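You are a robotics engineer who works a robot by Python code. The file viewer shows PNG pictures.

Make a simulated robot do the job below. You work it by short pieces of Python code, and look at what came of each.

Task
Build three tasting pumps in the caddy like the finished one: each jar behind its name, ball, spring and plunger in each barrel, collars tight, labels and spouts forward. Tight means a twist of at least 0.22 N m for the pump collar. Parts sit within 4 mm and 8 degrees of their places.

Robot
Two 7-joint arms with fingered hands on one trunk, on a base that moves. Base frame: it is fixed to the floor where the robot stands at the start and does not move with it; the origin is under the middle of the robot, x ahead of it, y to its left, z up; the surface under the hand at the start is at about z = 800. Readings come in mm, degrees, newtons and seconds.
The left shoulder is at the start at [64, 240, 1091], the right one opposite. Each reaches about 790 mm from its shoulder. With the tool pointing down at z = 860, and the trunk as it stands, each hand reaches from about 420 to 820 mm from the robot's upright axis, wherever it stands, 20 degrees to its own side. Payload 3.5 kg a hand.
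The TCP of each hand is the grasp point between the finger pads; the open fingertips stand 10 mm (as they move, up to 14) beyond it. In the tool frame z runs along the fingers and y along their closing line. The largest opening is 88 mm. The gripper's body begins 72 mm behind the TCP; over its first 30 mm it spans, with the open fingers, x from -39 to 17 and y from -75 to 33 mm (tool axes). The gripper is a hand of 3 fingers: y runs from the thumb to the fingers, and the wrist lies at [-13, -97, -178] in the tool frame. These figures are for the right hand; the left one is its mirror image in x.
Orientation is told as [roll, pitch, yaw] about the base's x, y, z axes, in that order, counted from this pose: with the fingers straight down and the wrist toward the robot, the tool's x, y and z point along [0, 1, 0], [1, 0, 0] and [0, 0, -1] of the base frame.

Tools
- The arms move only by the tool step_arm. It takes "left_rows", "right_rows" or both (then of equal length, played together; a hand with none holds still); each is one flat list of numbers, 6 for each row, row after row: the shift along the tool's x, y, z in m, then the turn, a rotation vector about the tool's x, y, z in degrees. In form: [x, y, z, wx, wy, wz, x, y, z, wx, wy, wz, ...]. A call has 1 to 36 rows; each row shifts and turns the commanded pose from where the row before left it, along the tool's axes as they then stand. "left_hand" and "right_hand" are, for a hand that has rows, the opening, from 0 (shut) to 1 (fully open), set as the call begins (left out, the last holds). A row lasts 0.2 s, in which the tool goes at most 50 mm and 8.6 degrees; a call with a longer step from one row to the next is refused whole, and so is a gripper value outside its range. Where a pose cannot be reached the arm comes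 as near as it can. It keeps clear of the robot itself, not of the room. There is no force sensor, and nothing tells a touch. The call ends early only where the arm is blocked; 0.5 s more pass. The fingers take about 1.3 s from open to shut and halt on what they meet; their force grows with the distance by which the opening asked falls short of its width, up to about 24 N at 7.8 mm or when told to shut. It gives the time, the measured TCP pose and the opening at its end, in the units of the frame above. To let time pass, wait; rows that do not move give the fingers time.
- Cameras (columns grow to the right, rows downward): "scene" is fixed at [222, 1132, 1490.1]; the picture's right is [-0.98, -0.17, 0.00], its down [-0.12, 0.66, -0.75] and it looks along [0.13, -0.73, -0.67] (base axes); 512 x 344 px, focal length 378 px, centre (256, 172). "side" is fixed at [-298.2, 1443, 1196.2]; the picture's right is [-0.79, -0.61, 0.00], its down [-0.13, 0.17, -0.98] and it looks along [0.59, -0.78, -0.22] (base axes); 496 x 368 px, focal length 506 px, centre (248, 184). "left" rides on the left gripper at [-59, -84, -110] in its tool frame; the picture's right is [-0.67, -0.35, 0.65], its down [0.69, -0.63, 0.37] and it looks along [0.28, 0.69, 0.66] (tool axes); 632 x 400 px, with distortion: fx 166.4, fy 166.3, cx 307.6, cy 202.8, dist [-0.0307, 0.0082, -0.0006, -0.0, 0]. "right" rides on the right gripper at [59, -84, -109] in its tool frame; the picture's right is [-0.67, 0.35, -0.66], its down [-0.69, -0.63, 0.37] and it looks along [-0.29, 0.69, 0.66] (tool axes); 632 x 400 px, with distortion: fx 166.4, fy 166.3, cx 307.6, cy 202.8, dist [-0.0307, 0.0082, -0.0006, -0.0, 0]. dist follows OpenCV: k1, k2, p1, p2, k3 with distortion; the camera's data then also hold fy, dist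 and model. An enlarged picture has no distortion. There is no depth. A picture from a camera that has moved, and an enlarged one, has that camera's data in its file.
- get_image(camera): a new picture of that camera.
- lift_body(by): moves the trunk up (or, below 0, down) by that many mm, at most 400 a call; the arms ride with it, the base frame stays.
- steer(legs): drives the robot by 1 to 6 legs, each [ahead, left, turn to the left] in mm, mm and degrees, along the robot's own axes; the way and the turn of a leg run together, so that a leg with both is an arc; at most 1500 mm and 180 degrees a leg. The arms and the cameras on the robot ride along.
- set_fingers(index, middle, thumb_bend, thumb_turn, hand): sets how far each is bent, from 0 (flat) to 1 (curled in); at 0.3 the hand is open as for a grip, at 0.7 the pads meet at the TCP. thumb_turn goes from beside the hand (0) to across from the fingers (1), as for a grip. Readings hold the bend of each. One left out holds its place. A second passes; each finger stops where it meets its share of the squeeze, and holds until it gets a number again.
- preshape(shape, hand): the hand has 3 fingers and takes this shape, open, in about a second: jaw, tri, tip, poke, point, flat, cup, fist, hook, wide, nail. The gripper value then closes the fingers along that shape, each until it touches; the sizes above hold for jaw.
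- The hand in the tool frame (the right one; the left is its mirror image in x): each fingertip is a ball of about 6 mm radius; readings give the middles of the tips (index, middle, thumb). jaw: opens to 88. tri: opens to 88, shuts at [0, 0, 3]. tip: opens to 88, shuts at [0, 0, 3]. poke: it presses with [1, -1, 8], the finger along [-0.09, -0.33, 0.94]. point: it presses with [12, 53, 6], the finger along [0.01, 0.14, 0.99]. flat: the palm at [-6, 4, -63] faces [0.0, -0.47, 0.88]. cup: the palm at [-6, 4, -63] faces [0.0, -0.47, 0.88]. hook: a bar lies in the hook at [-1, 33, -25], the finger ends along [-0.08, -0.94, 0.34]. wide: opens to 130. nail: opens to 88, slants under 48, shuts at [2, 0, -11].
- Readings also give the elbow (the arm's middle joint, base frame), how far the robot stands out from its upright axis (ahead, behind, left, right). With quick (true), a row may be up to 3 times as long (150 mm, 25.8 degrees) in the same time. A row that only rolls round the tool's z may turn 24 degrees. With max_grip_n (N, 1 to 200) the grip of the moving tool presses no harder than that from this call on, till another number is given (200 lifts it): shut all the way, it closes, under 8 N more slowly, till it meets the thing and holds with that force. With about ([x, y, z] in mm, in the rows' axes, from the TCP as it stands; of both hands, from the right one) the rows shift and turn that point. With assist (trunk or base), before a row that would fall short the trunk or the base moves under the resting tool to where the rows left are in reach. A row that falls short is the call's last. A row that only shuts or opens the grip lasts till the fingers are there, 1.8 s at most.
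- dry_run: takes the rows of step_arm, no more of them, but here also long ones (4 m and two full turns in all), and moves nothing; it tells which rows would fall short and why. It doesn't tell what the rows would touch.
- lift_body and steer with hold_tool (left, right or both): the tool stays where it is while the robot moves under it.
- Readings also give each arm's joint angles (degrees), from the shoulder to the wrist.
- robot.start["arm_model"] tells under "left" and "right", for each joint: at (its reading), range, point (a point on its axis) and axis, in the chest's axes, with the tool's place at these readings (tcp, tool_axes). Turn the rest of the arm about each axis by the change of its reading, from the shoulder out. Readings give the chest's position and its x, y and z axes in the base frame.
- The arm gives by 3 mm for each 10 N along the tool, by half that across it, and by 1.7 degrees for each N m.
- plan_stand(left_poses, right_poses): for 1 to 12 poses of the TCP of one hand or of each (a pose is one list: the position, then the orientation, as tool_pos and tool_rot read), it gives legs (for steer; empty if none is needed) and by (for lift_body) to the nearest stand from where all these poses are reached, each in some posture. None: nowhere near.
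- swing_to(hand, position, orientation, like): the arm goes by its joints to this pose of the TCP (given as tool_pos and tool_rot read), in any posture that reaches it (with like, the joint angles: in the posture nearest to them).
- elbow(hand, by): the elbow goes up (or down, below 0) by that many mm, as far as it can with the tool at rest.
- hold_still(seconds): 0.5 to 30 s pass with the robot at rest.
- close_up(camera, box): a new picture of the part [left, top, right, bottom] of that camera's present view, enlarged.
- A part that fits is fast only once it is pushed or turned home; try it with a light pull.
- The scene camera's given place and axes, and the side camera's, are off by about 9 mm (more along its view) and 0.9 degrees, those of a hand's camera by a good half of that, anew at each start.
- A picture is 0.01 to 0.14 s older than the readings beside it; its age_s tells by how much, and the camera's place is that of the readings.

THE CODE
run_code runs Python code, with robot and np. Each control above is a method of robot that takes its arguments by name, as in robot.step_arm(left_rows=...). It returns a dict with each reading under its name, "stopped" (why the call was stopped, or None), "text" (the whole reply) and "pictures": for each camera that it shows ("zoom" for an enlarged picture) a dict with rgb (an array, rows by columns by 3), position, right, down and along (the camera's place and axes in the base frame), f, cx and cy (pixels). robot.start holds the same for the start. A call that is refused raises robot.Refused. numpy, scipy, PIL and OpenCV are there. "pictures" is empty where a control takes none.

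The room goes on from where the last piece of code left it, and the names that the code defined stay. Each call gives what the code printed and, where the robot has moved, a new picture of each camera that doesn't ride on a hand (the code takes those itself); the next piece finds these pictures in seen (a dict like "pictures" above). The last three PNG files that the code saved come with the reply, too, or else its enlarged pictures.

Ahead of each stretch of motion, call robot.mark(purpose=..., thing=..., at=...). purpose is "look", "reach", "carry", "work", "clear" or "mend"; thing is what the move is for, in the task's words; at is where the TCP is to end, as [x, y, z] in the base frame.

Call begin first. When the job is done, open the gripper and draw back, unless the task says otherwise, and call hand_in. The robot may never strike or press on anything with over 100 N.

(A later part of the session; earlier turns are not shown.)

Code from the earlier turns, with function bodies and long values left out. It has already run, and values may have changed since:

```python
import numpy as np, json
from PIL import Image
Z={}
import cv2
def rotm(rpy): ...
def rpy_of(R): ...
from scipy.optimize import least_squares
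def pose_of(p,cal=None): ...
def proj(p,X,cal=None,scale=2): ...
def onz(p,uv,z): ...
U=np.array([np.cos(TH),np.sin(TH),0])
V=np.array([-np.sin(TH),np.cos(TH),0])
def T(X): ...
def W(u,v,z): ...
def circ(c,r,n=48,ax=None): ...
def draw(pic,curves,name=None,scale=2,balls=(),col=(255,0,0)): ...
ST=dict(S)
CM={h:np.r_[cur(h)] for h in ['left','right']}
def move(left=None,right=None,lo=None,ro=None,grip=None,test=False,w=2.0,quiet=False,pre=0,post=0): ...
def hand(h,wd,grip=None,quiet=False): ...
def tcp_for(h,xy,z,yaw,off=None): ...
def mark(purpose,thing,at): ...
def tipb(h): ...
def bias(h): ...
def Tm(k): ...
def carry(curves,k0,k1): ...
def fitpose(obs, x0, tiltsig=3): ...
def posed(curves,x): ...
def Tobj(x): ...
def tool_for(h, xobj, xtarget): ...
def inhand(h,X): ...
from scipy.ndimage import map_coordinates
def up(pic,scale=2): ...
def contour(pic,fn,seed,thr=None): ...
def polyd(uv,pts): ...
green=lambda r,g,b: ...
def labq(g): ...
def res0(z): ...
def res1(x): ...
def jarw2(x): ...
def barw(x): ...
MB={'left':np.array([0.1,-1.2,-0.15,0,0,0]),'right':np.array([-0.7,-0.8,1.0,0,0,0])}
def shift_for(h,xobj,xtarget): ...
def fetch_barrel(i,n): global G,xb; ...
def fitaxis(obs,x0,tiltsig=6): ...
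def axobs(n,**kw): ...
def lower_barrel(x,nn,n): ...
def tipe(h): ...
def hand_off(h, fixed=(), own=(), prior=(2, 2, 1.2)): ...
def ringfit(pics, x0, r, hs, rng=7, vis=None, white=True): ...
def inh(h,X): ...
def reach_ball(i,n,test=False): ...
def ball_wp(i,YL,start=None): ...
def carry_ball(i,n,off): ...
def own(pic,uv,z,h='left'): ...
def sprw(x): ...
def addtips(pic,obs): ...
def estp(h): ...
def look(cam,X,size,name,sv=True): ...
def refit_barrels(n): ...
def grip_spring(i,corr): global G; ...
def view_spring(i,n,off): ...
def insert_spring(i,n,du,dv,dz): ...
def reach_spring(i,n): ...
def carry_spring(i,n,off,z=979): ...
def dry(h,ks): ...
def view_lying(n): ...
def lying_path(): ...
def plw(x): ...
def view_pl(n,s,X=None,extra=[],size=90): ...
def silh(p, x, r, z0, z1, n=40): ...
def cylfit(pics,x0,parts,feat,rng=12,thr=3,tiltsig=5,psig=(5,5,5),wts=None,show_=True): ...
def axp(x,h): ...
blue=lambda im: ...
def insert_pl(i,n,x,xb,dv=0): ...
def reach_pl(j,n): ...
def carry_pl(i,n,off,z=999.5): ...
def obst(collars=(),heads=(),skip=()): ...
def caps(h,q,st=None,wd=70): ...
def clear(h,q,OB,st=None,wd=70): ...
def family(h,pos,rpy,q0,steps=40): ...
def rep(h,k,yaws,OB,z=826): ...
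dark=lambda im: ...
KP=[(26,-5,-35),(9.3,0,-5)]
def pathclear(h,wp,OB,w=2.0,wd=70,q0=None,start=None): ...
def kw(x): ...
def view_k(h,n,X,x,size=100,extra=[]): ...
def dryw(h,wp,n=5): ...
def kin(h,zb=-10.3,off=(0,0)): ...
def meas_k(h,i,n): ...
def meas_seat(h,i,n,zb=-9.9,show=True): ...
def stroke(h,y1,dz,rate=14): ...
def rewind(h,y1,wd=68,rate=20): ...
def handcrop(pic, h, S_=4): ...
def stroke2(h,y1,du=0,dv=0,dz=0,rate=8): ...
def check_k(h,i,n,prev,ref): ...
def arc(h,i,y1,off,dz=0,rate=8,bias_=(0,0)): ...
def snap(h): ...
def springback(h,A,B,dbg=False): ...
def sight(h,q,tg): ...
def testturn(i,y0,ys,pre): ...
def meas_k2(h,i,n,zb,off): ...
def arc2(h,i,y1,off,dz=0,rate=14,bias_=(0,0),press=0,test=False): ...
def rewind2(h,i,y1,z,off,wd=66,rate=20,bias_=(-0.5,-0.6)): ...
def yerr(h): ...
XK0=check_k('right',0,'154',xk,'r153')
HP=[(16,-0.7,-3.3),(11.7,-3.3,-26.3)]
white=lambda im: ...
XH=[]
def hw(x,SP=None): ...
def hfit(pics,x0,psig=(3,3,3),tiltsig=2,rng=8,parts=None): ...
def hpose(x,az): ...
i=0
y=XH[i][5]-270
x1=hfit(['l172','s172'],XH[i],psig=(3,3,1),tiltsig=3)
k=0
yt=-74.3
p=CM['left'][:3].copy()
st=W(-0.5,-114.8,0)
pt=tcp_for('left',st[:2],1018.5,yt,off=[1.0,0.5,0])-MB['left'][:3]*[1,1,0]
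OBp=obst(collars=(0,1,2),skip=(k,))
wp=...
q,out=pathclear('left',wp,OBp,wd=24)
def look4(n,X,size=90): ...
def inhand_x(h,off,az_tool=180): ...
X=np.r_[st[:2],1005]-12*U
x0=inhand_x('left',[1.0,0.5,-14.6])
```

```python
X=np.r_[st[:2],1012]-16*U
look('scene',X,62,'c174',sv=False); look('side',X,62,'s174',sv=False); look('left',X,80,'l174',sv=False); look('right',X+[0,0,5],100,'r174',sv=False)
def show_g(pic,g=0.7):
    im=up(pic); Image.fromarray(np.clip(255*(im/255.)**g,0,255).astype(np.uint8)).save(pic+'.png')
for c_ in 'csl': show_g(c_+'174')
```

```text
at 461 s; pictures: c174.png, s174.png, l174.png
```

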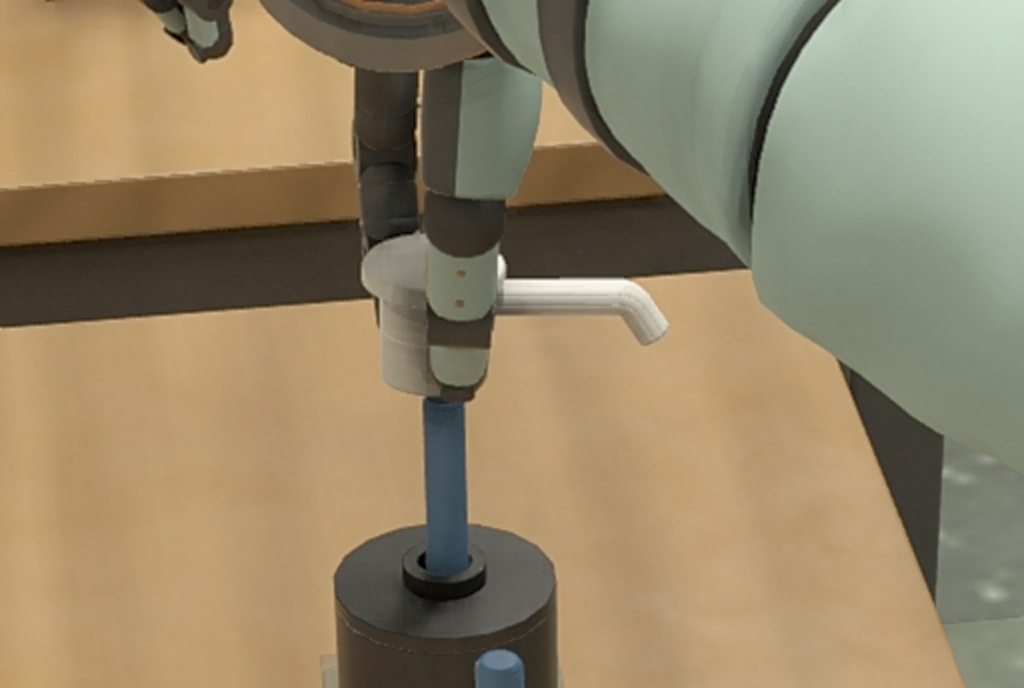

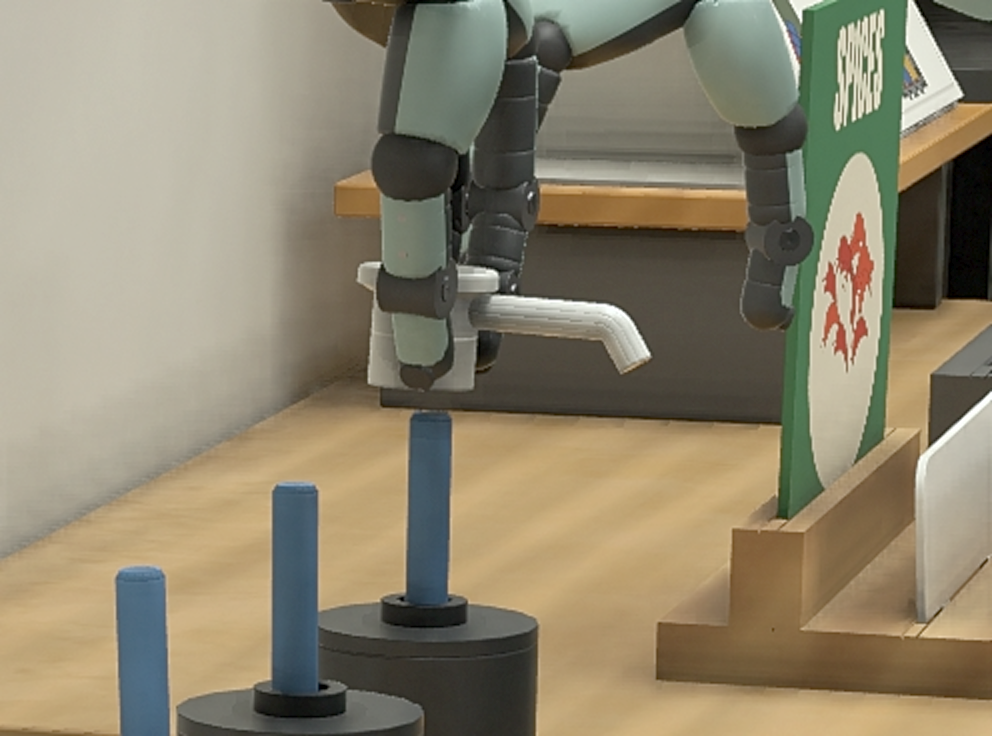

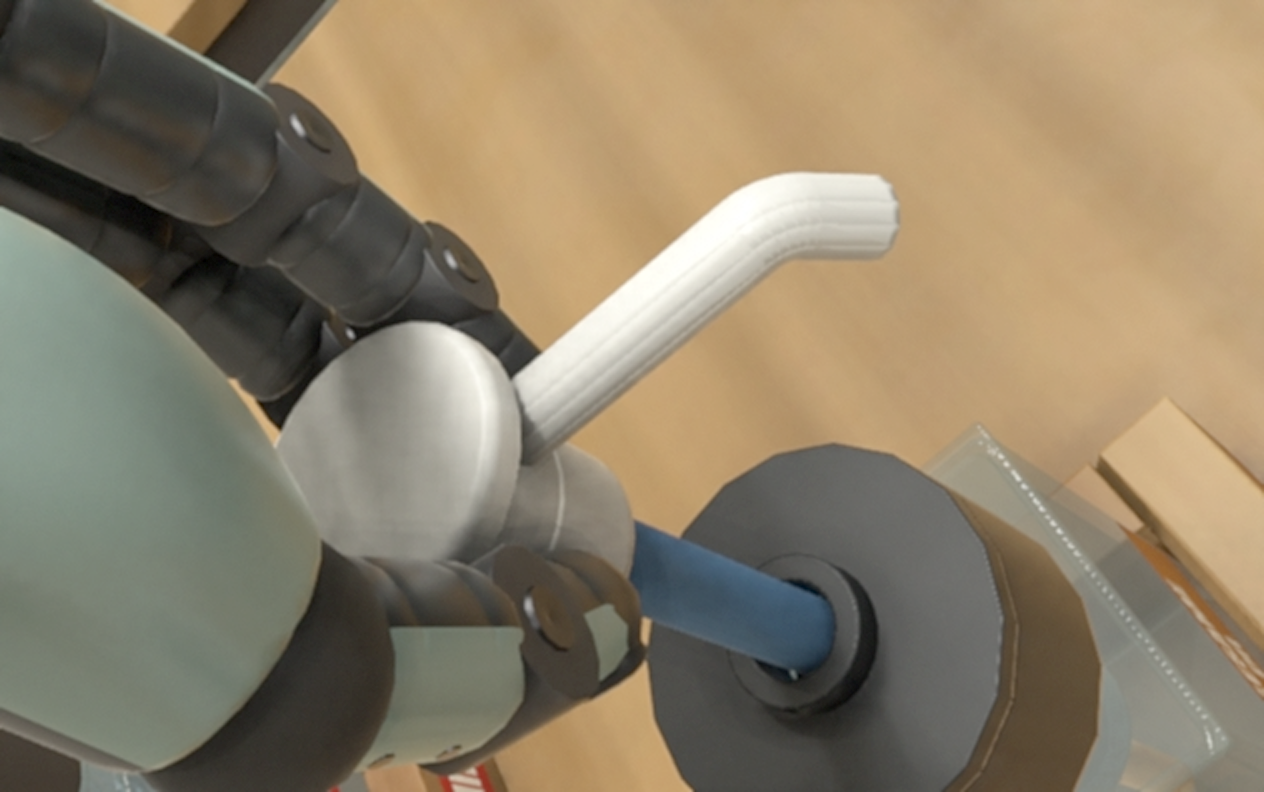

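```python
HPARTS=[((0,0,-0.5),(0,0,-3.5),15.8,True),((0,0,-3.5),(0,0,-26.3),11.7,True),((12,0,-8.8),(42,0,-9.2),3.9,False),((44.5,0,-11),(50,0,-17.7),3.9,True)]
SPARTS=[((0,0,-1.2),(0,0,-41),4.7,False)]
def sil2(p,x,part,t):
    a,b,r,rim=part; a=np.array(a,float); b=np.array(b,float); Ro=Tobj(x)[:3,:3]; c=Ro.T@(t-x[:3]); L=np.linalg.norm(b-a); ez=(b-a)/L
    e1=c-a-((c-a)@ez)*ez; D=np.linalg.norm(e1); e1/=D; e2=np.cross(ez,e1); da=np.arccos(min(1,r/D)); h=(c-a)@ez; M=[];Tg=[]
    for sg in(1,-1):
        for s in np.linspace(0,L,max(4,int(L/1.2)))[1:-1]: M.append(a+s*ez+r*(np.cos(da)*e1+sg*np.sin(da)*e2)); Tg.append(ez)
    if rim:
        for s,far in((0,h<0),(L,h>L)):
            for an in (np.linspace(da,2*np.pi-da,int(r*2.5)+2) if far else np.linspace(-da,da,int(r*2.5)+2))[1:-1]:
                M.append(a+s*ez+r*(np.cos(an)*e1+np.sin(an)*e2)); Tg.append(-np.sin(an)*e1+np.cos(an)*e2)
    return np.array(M),np.array(Tg),(a+b)/2
def fingcaps(h):
    k=estp(h); R=rotm(k[3:]); f=lambda v:k[:3]+R@np.array(v,float); t=np.array(ST[h+'_fingertips']); out=[]
    out+=[(f(t[2]),f(t[2]+[0,-7,-14]),8),(f(t[2]+[0,-7,-14]),f(t[2]+[0,-10,-38]),9.5),(f(t[2]+[0,-10,-38]),f([0,-30,-75]),17)]
    for j in(0,1): out+=[(f(t[j]),f(t[j]+[0,10,-12]),7.5),(f(t[j]+[0,10,-12]),f(t[j]+[0,17,-32]),8.5)]
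    return out
def occl(t,X,cp):
    S=X+(t-X)/np.linalg.norm(t-X)*np.arange(3,70,2.)[:,None]
    for a,b,r in cp:
        d=b-a; s=np.clip((S-a)@d/(d@d),0,1)
        if (np.linalg.norm(S-a-s[:,None]*d,axis=1)<r).any(): return True
    return False
def headfit(pics,xh,xs=None,h='left',rng=2.5,show_='',stem_parts=None):
    xh=np.array(xh,float); x00=xh.copy(); useS=xs is not None; xs=np.array(xs if useS else np.zeros(6),float); s00=xs.copy()
    cp=fingcaps(h) if h else []; mov=[p for p in pics if p[0] in 'lr']; off={p:np.zeros(3) for p in pics}
    ims={p:cv2.GaussianBlur(up(p).astype(np.float32),(0,0),1.0) for p in pics}; dil=np.zeros(len(pics))
    for it in range(5):
        G=[]
        for p in pics:
            t=pose_of(Z[p])[0]+off[p]; pr=lambda X:proj(Z[p],X-off[p]); al=[]
            for o,(x,parts) in enumerate([(xh,HPARTS)]+([(xs,stem_parts or SPARTS)] if useS else [])):
                for part in parts:
                    M,Tg,c=sil2(p,x,part,t); Xw=posed([M],x)[0]; uv=pr(Xw); tg=pr(posed([M+.1*Tg],x)[0])-uv; nn=np.c_[tg[:,1],-tg[:,0]]; nn/=np.linalg.norm(nn,axis=1)[:,None]
                    nn*=np.sign(((uv-pr(posed([c[None]],x)[0]))*nn).sum(1))[:,None]; al.append((o,M,Xw,uv,nn,cv2.convexHull(uv.astype(np.float32))))
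            sc=np.linalg.norm(pr(xh[:3]+pose_of(Z[p])[1][:,0])-pr(xh[:3])); Hh,Ww=ims[p].shape[:2]
            for j,(o,M,Xw,uv,nn,_) in enumerate(al):
                E=[]
                for m,X,u,n in zip(M,Xw,uv,nn):
                    if not(5<u[0]<Ww-5 and 5<u[1]<Hh-5): continue
                    if any(cv2.pointPolygonTest(a[5],(float(u[0]),float(u[1])),True)>-0.8*sc for k_,a in enumerate(al) if k_!=j) or occl(t,X,cp): continue
                    s=np.arange(-rng*sc-4,rng*sc+4,.5); q=u+s[:,None]*n-.5; C=np.array([map_coordinates(ims[p][...,c],[q[:,1],q[:,0]],order=1,mode='nearest') for c in range(3)]).T
                    if o==0: F=C.min(1)-0.8*(C.max(1)-C.min(1))
                    else: F=C[:,2]-C[:,0]
                    g=-np.gradient(F)[8:-8]; k_=g.argmax()
                    if g[k_]>(2.2 if o==0 else 1.2) and 0<k_<len(g)-1: E.append((m,n,u+s[k_+8]*n))
                if E: G.append((p,o,sc)+tuple(np.array([e[a] for e in E]) for a in range(3)))
        def unpack(z): return z[:6],np.r_[z[6:11],0],{p:(z[11+3*mov.index(p):14+3*mov.index(p)] if p in mov else np.zeros(3)) for p in pics},z[11+3*len(mov):]
        def res(z):
            a,b,of,dl=unpack(z); r=[(((proj(Z[p],posed([M],b if o else a)[0]-of[p])-Q)*N).sum(1)/sc+dl[pics.index(p)])/0.25 for p,o,sc,M,N,Q in G]
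            r=np.concatenate(r); r=np.sign(r)*np.sqrt(np.log1p(r*r))
            return np.r_[r,(a[:3]-x00[:3])/3,(a[3:]-x00[3:])/5,(b[:3]-s00[:3])/[2,2,0.1],(b[3:5]-s00[3:5])/1.5,z[11:11+3*len(mov)]/0.35,dl/0.1]
        s=least_squares(res,np.r_[xh,xs[:5],np.concatenate([off[p] for p in mov]+[np.zeros(0)]),dil]); xh,xs,off,dil=unpack(s.x); rng=max(0.9,rng*0.7)
    ax=Tobj(xh)[:3,2]; sp=Tobj(xh)[:3,0]
    print('head top',T(xh[:3]),'bottom',T(axp(xh,-26.3)),'lean u,v %.1f %.1f'%(np.degrees(ax@U),np.degrees(ax@V)),'spout az %.1f'%(np.degrees(np.arctan2(sp[1],sp[0]))%360),'n',{p:[sum(len(g[3]) for g in G if g[0]==p and g[1]==o) for o in(0,1)] for p in pics},'off',{p:off[p].round(1) for p in mov})
    if useS: a2=Tobj(xs)[:3,2]; print('stem top',T(xs[:3]),'lean u,v %.1f %.1f'%(np.degrees(a2@U),np.degrees(a2@V)))
    if h: print('in hand',inh(h,xh[:3]).round(1))
    for p in pics:
        if p[0] in show_:
            draw(p,[c-off[p] for c in hw(xh)+(posed([circ([0,0,-1],4.7),circ([0,0,-41],4.7)],xs) if useS else [])]); im=np.array(Image.open(p+'.png'))
            for g in G:
                if g[0]==p:
                    for q in g[5]: cv2.circle(im,(int(q[0]),int(q[1])),1,(0,255,0),-1)
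            Image.fromarray(im).save(p+'.png')
    return xh,xs
x0=inhand_x('left',[1.5,0.0,-15.5],177); x0[4]=2
xh,xs=headfit(['c174','s174','l174','r174'],x0,np.r_[st[:2],1001,0,0,0],show_='csl')
```

```text
head top [   0.8 -114.7 1033.7] bottom [   1.5 -114.2 1007.5] lean u,v -1.4 -1.2 spout az 192.2 n {'c174': [80, 61], 's174': [153, 62], 'l174': [92, 49], 'r174': [13, 62]} off {'l174': array([-0.4, -1. , -0.4]), 'r174': array([ 1.2, -0.3, -0.3])}
stem top [  -0.7 -115.  1001. ] lean u,v 0.2 -0.8
in hand [  1.6   1.4 -15.8]
at 461 s; pictures: c174.png, s174.png, l174.png
```

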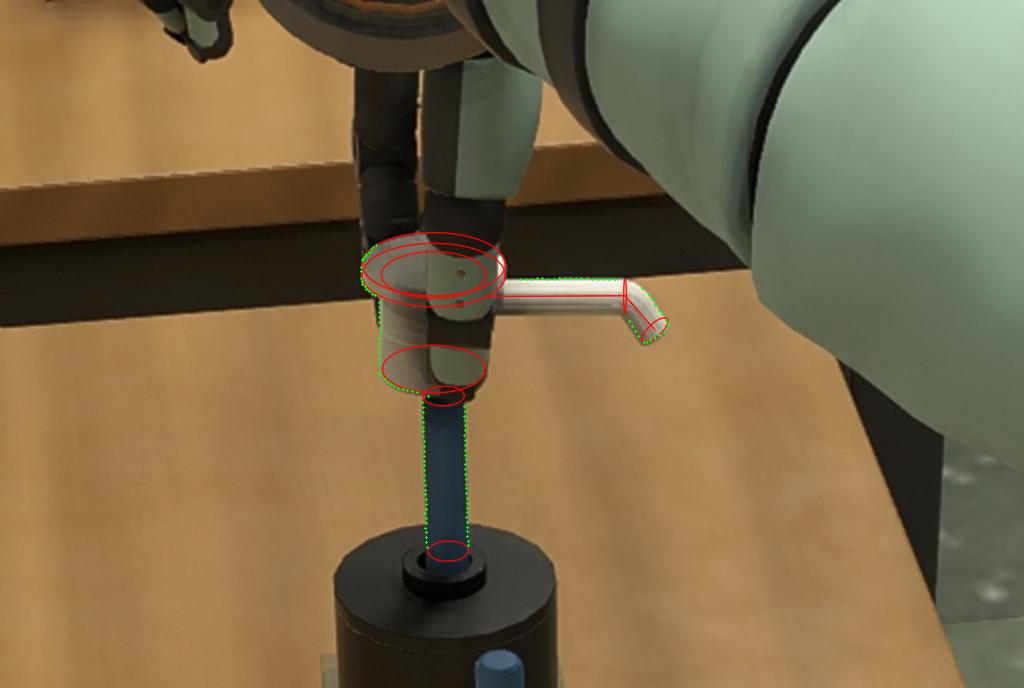

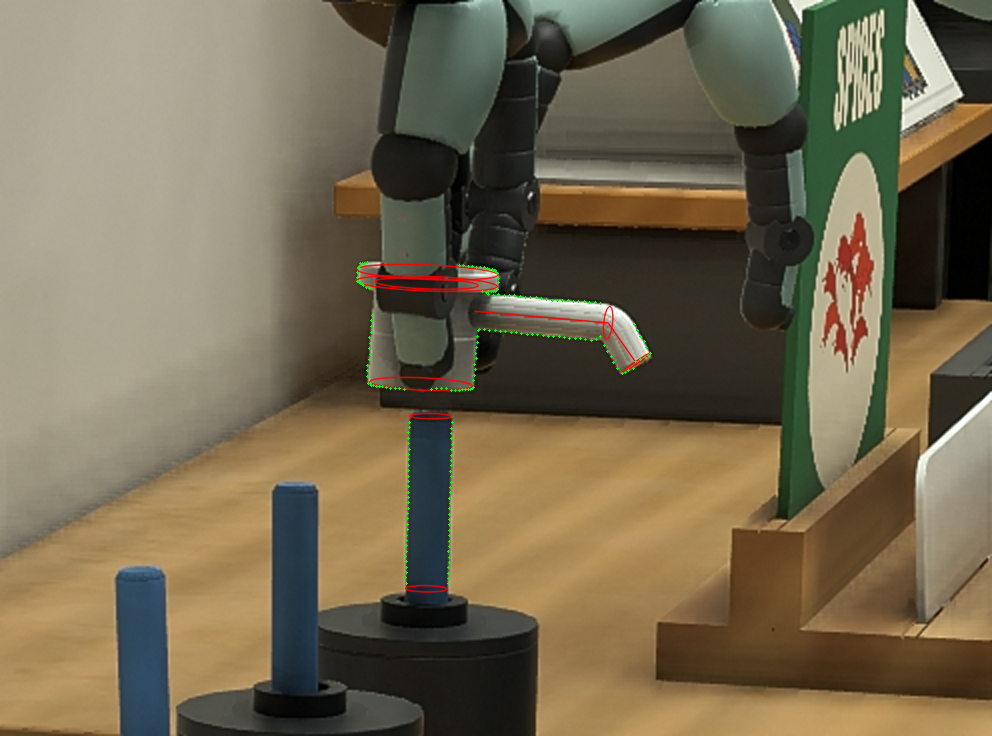

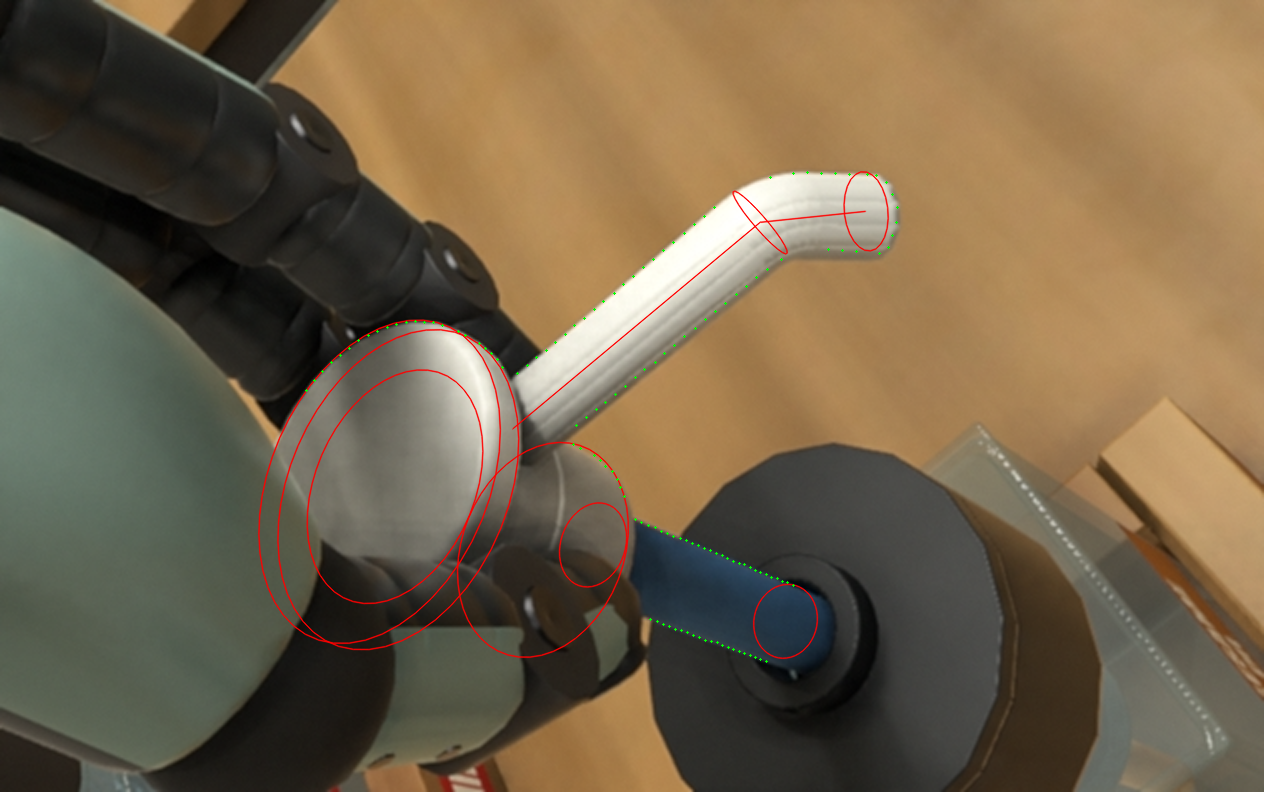

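```python
def eaz(p,a,b,z):
    A,B=onz(p,a,z),onz(p,b,z); d=B-A; print(T(A),T(B),'dir',(np.degrees(np.arctan2(d[1],d[0]))%180).round(1),'-> normal',((np.degrees(np.arctan2(d[1],d[0]))%180)+90).round(1))
eaz('l173',(862,380),(1028,598),916); eaz('l173',(988,362),(1264,678),836); eaz('l173',(944,405),(1264,768),836)
eaz('r173',(412,430),(548,700),916); eaz('r173',(0,147),(375,790),836)
eaz('r173',(548,700),(850,724),916)
```

```text
[ -29.4 -140.4  916. ] [-26.4 -84.1 916. ] dir 103.8 -> normal 193.8
[ -49.  -162.5  836. ] [-42.8 -65.1 836. ] dir 103.2 -> normal 193.2
[ -31.6 -161.3  836. ] [-29.5 -52.  836. ] dir 105.8 -> normal 195.8
[-29.  -83.9 916. ] [ -30.2 -144.   916. ] dir 105.7 -> normal 195.7
[-49.9  68.1 836. ] [ -43.8 -103.7  836. ] dir 108.9 -> normal 198.9
[ -30.2 -144.   916. ] [  26.  -144.1  916. ] dir 16.8 -> normal 106.8
at 461 s; pictures: none, as the robot has not moved
```

```python
def shift2(h,xobj,xtarget):
    k0=CM[h]; M=Tobj(xtarget)@np.linalg.inv(Tobj(xobj))@Tm(k0); k=np.r_[M[:3,3],rpy_of(M[:3,:3])]; k[5]=k0[5]+(k[5]-k0[5]+180)%360-180; return k
tg=np.r_[xs[:2],1003.5+26.3,0,0,196.0]
k1=shift2('left',xh,tg); print(k1-CM['left'])
move(left=[(k1[:3],k1[3:],3,2.5),(k1[:3]-[0,0,8],k1[3:],3)])
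X=np.r_[st[:2],1003]-16*U
look4('175',X,62)
x0=tg.copy(); x0[2]-=8
xh,xs2=headfit(['c175','s175','l175','r175'],x0,np.r_[xs[:2],1001,xs[3:]],show_='csl',stem_parts=[((0,0,-8),(0,0,-41),4.7,False)])
```

```text
[-1.64081581 -1.33666395 -3.89617396 -1.39841094 -1.27384201  3.84654501]
left t 462.6 stop None pos [ 383.8  235.7 1006.1] T [  -2.8 -115.6 1006.1] rot [ -1.5  -1.  -70.5] err [ 1.4 -1.1 -0.5 -0.1  0.3 -0. ] w 18.5 tips [[-6.0, 11.7, 2.4], [9.2, 12.7, 2.3], [-0.9, -14.5, 2.0]] q [110.  43. -76. 100. 133. -62.  -2.] elb [ 176.  553. 1179.]
head top [  -1.3 -116.4 1023.4] bottom [  -0.4 -115.8  997.2] lean u,v -2.1 -1.1 spout az 196.8 n {'c175': [75, 45], 's175': [150, 50], 'l175': [98, 25], 'r175': [18, 45]} off {'l175': array([ 0.2, -1. ,  0. ]), 'r175': array([ 1.1, -0.6, -1.1])}
stem top [  -0.2 -116.1 1001. ] lean u,v 0.4 -1.6
in hand [  1.1   1.4 -17.1]
at 463 s; pictures: scene, side, c175.png, s175.png, l175.png
```

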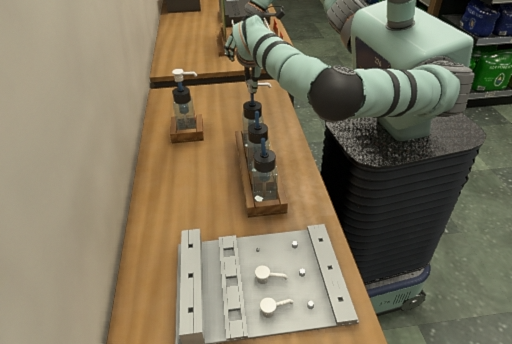

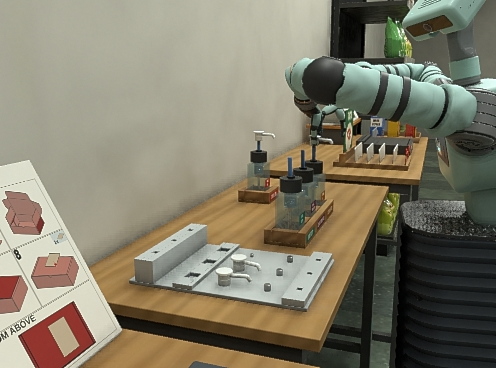

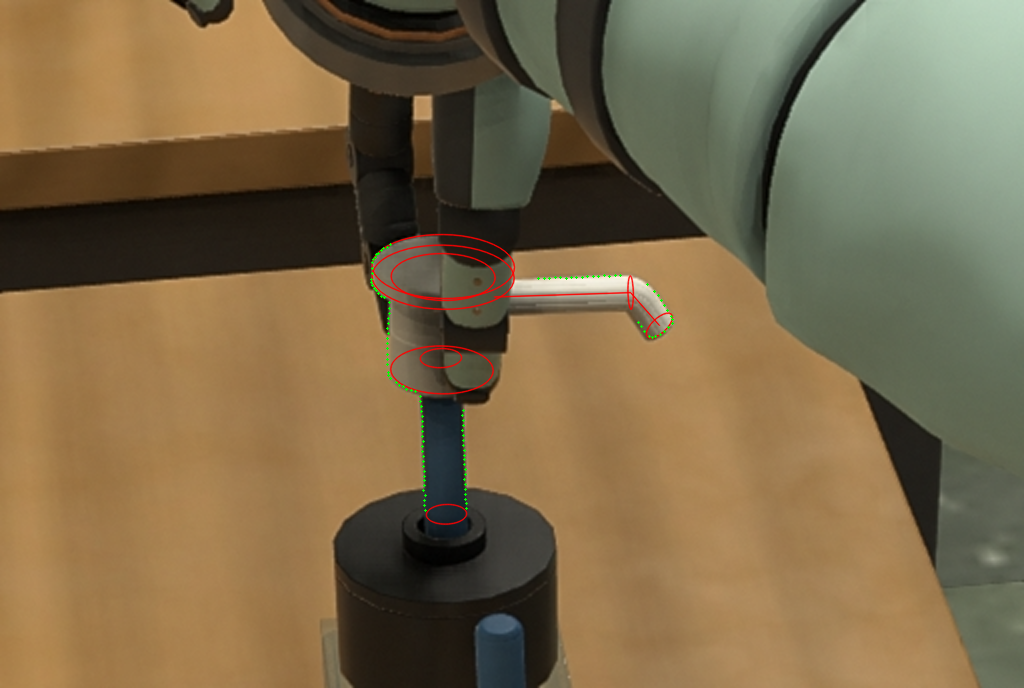

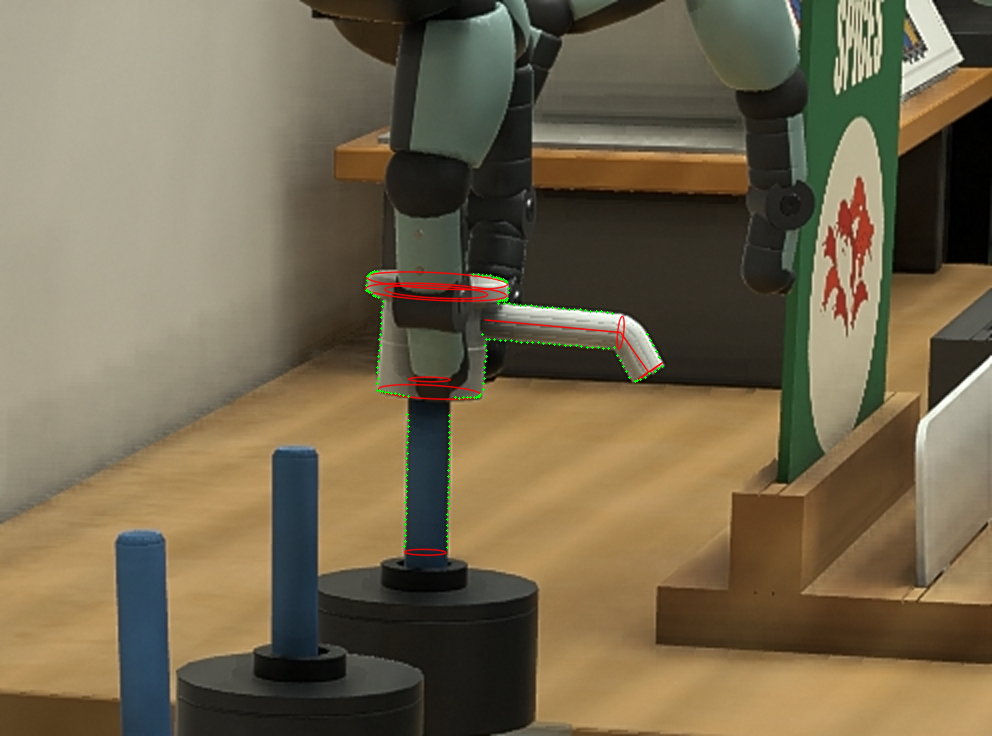

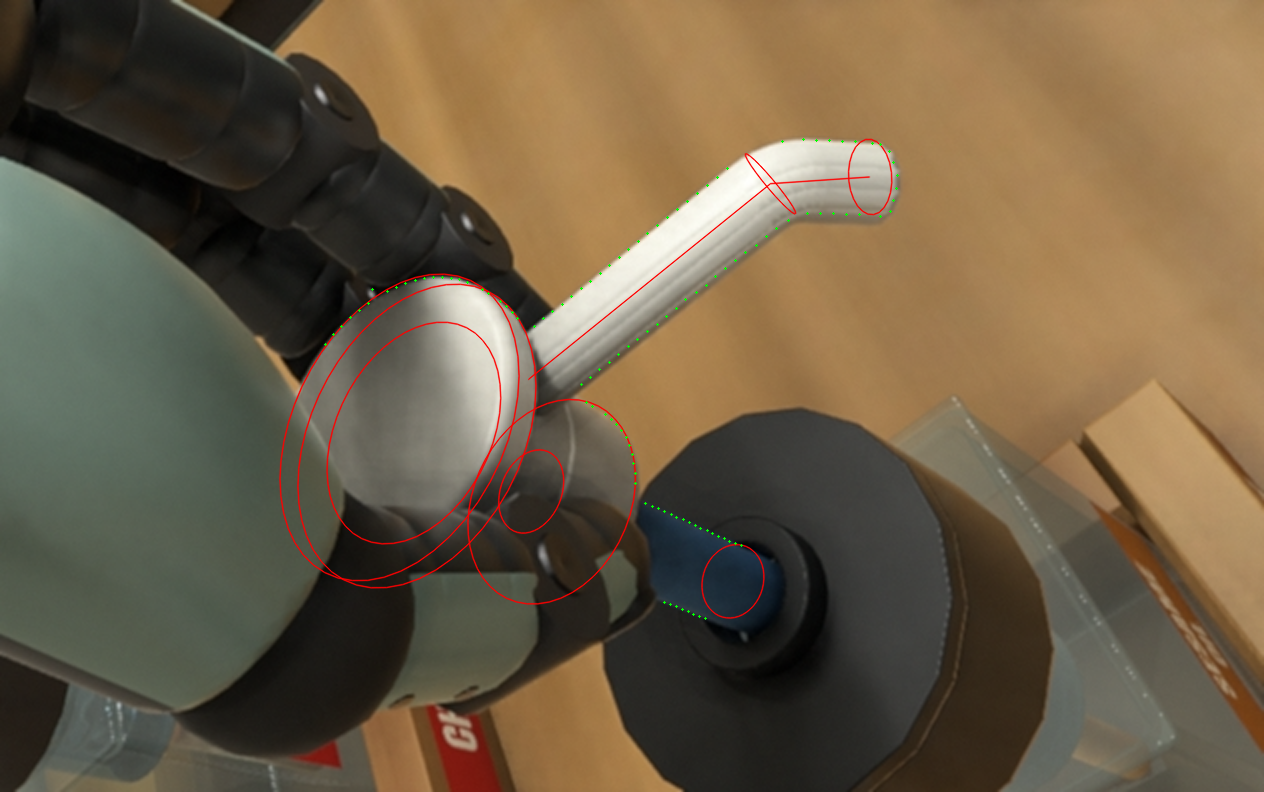

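```python
mark('work','pump head on the sesame oil pump',CM['left'][:3]-[0,0,30])
hand('left',10,grip=200)
p=CM['left'][:3]+0.3*V; r_=CM['left'][3:].copy()
move(left=[(p-[0,0,12],r_,4)])
def hmeas(n,st,x0,xs,show_='sl',pics='cslr'):
    X=np.r_[st[:2],x0[2]-25]-16*U
    look4(n,X,66); top=x0[2]-26.3-3
    sp=[((0,0,top-1001),(0,0,-42),4.7,False)]
    return headfit([c+n for c in pics],x0,np.r_[xs[:2],1001,xs[3:]],show_=show_,stem_parts=sp)
x0=xh.copy(); x0[2]-=11
xh,xs2=hmeas('176',st,x0,xs2)
look('side',np.r_[st[:2],925],90,'j176',sv=False); show_g('j176')
```

```text
left t 463.3 stop None pos [ 383.9  235.7 1005.7] T [  -2.7 -115.7 1005.7] rot [ -1.5  -1.  -70.5] err [ 1.5 -1.1 -0.9 -0.1  0.3 -0. ] w 15.4 tips [[-7.5, 10.4, 2.6], [9.8, 13.3, 3.5], [-1.5, -13.4, 1.5]] q [110.  43. -76. 100. 133. -62.  -2.] elb [ 176.  553. 1179.]
left t 464.9 stop None pos [381.9 236.4 996.8] T [  -4.5 -114.4  996.8] rot [ -1.4  -1.2 -70.5] err [-0.4 -0.6  2.2 -0.   0.1 -0. ] w 15.3 tips [[-6.2, 10.3, 1.5], [10.3, 14.0, 3.0], [-1.5, -13.4, 1.5]] q [109.  43. -76. 100. 132. -62.  -2.] elb [ 180.  560. 1176.]
head top [   1.1 -116.3 1015.2] bottom [   1.2 -115.9  988.9] lean u,v -0.2 -0.9 spout az 202.4 n {'c176': [75, 33], 's176': [138, 36], 'l176': [92, 9], 'r176': [26, 32]} off {'l176': array([ 0.3, -1.4,  0.9]), 'r176': array([1.3, 1.2, 2.8])}
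stem top [   1.3 -116.4 1001. ] lean u,v 1.2 -1.6
in hand [  4.3   2.6 -19.2]
at 465 s; pictures: scene, side, s176.png, l176.png, j176.png
```

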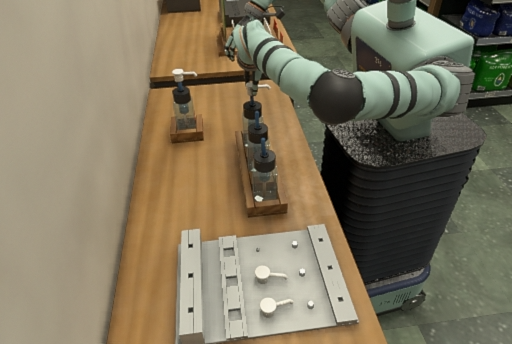

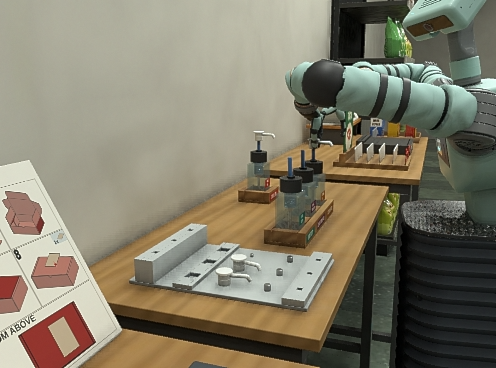

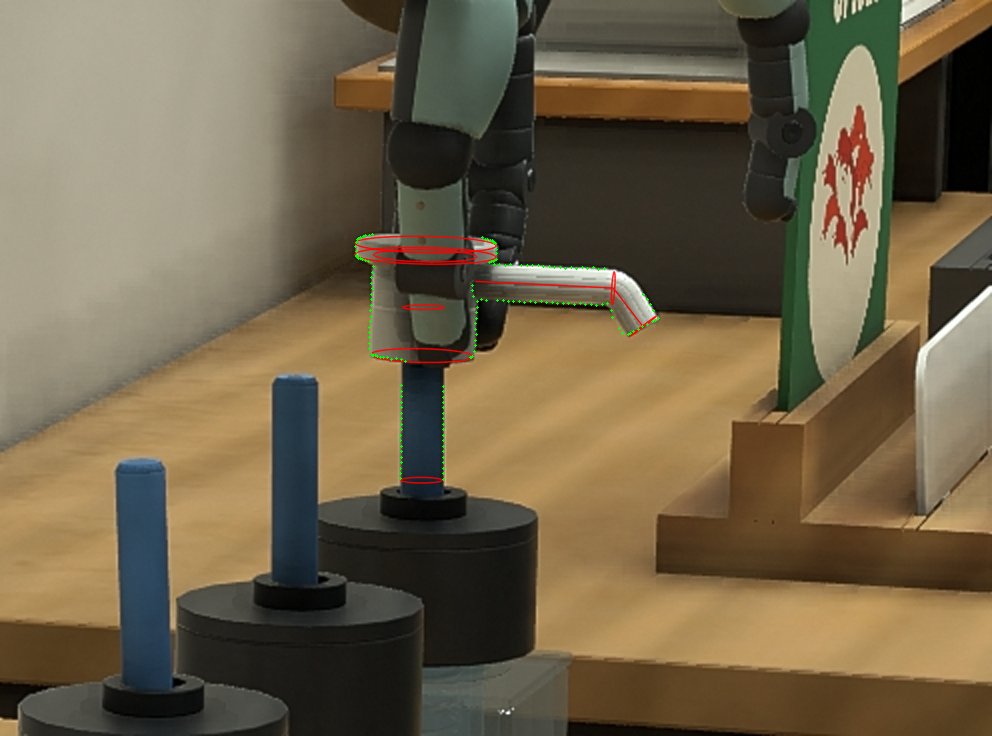

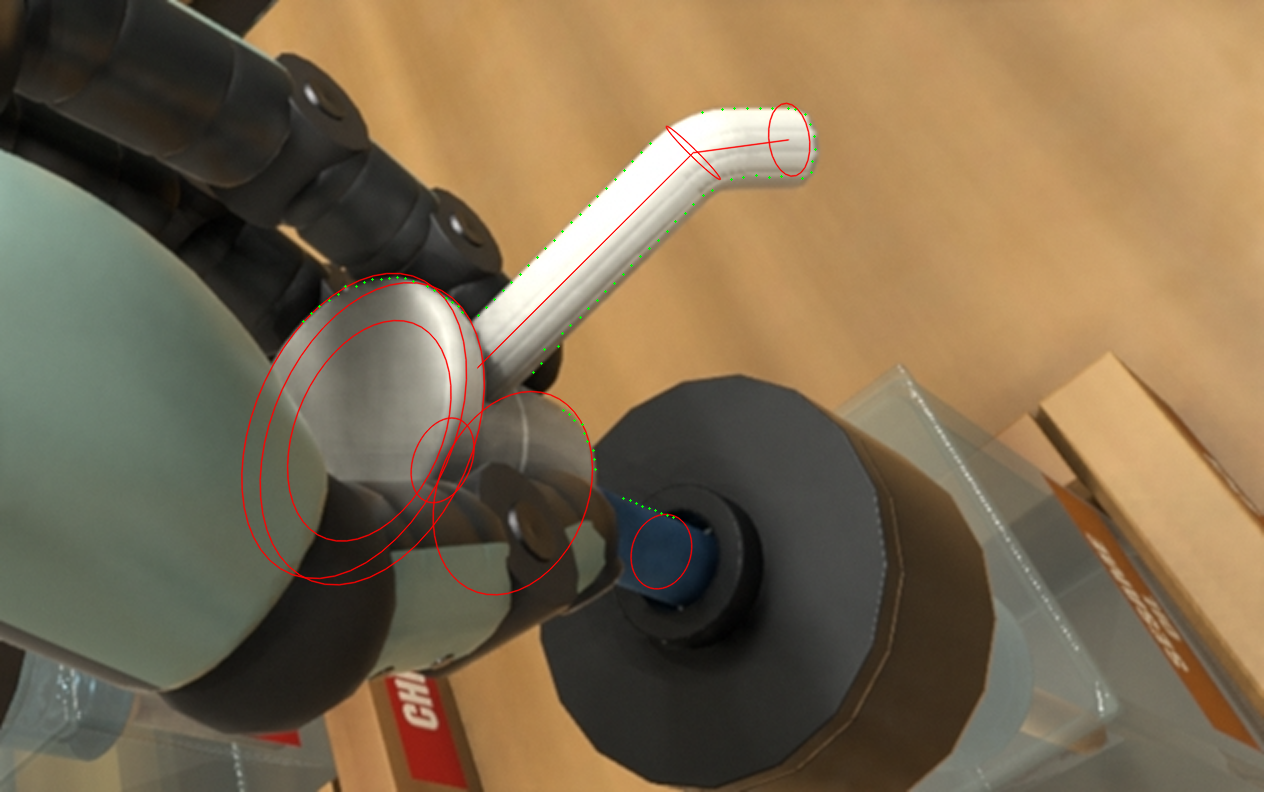

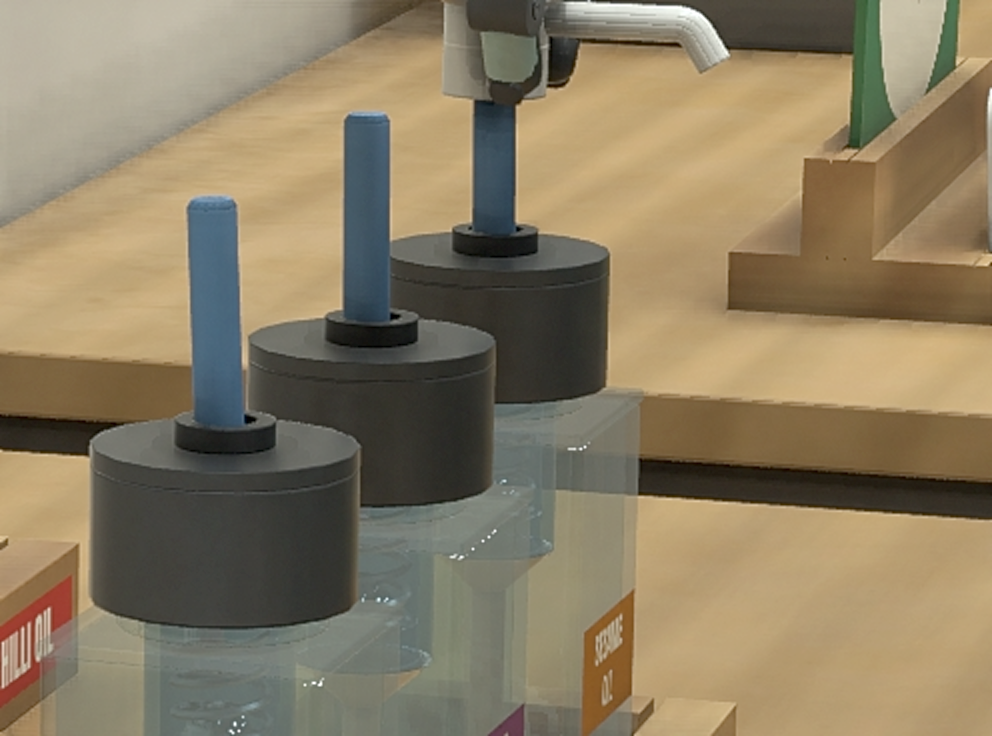

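```python
def rect(pic,X,w=50,h=60,sc=10,g=0.7):
    p=Z[pic]; t=pose_of(p)[0]; d=X-t; e1=np.cross(d,[0,0,1.]); e1/=np.linalg.norm(e1)
    a=np.linspace(-w/2,w/2,w*sc); b=np.linspace(h/2,-h/2,h*sc); Pt=X+a[None,:,None]*e1+b[:,None,None]*np.array([0,0,1.])
    uv=proj(p,Pt.reshape(-1,3),scale=1).reshape(len(b),len(a),2).astype(np.float32)-.5
    im=cv2.remap(np.ascontiguousarray(p['rgb']),uv[...,0],uv[...,1],cv2.INTER_CUBIC).astype(float)
    lo,hi=np.percentile(im,[8,99]); return np.clip(255*np.clip((im-lo)/(hi-lo),0,1)**g,0,255).astype(np.uint8)
Xb=np.r_[st[:2],900]
look('right',Xb,80,'rb176',sv=False); look('scene',Xb,70,'cb176',sv=False)
Image.fromarray(np.hstack([rect('r173',Xb,45,70,8),rect('rb176',Xb,45,70,8),rect('c154',Xb,45,70,8),rect('cb176',Xb,45,70,8)])).save('coils.png')
Image.fromarray(np.hstack([rect('s154',Xb,45,70,8),rect('j176',Xb,45,70,8)])).save('coils2.png')
```

```text
at 465 s; pictures: coils.png, coils2.png
```

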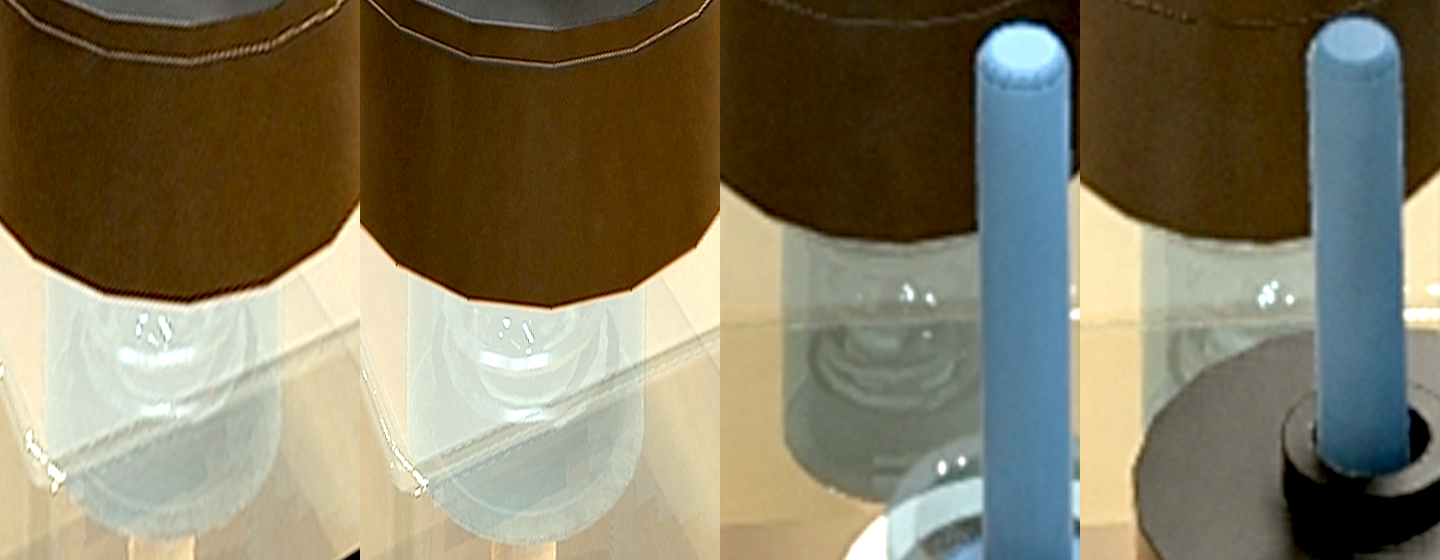

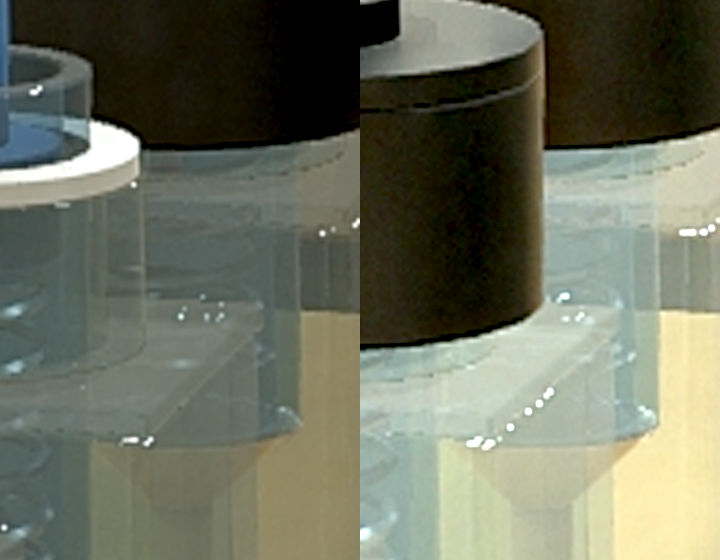

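```python
Xm=W(198.6,-229,985)
look('scene',Xm-12*U,110,'cm',sv=False); look('side',Xm-12*U,110,'sm',sv=False); look('right',Xm-12*U,130,'rm',sv=False)
xmh,_=headfit(['cm','sm','rm'],np.r_[W(198.6,-229,1015),0,0,196],None,h=None,show_='')
xmk=cylfit(['cm','sm'],np.r_[W(198.6,-229,957),0,0,0],KP,dark,rng=10,thr=3,tiltsig=2,psig=(3,3,3),show_=False)
print('model: head top over boss top',xmh[2]-xmk[2])
for c_ in 'csr': draw(c_+'m',hw(xmh)+kw(xmk))
xk0=cylfit(['c176','s176'],XK0,KP,dark,rng=10,thr=3,tiltsig=2,psig=(3,3,3),show_=False); print('mine',xh[2]-xk0[2],xh[2]-XK0[2])
```

```text
head top [ 199.8 -228.8 1015.6] bottom [ 199.6 -229.   989.3] lean u,v 0.5 0.4 spout az 197.0 n {'cm': [168, 0], 'sm': [99, 0], 'rm': [101, 0]} off {'rm': array([-0.4,  1.3,  1.1])}
fit [ 199.3 -230.   957.7] [-0.4 -0.1] n {'cm': 104, 'sm': 112} med 0.77 dil [0.8 1.4]
model: head top over boss top 57.897507316640485
fit [   0.2 -114.9  956.7] [-0.5  0.4] n {'c176': 104, 's176': 69} med 0.43 dil [0.9 2.1]
mine 58.480463335428 58.41795959790102
at 465 s; pictures: cm.png, sm.png, rm.png
```

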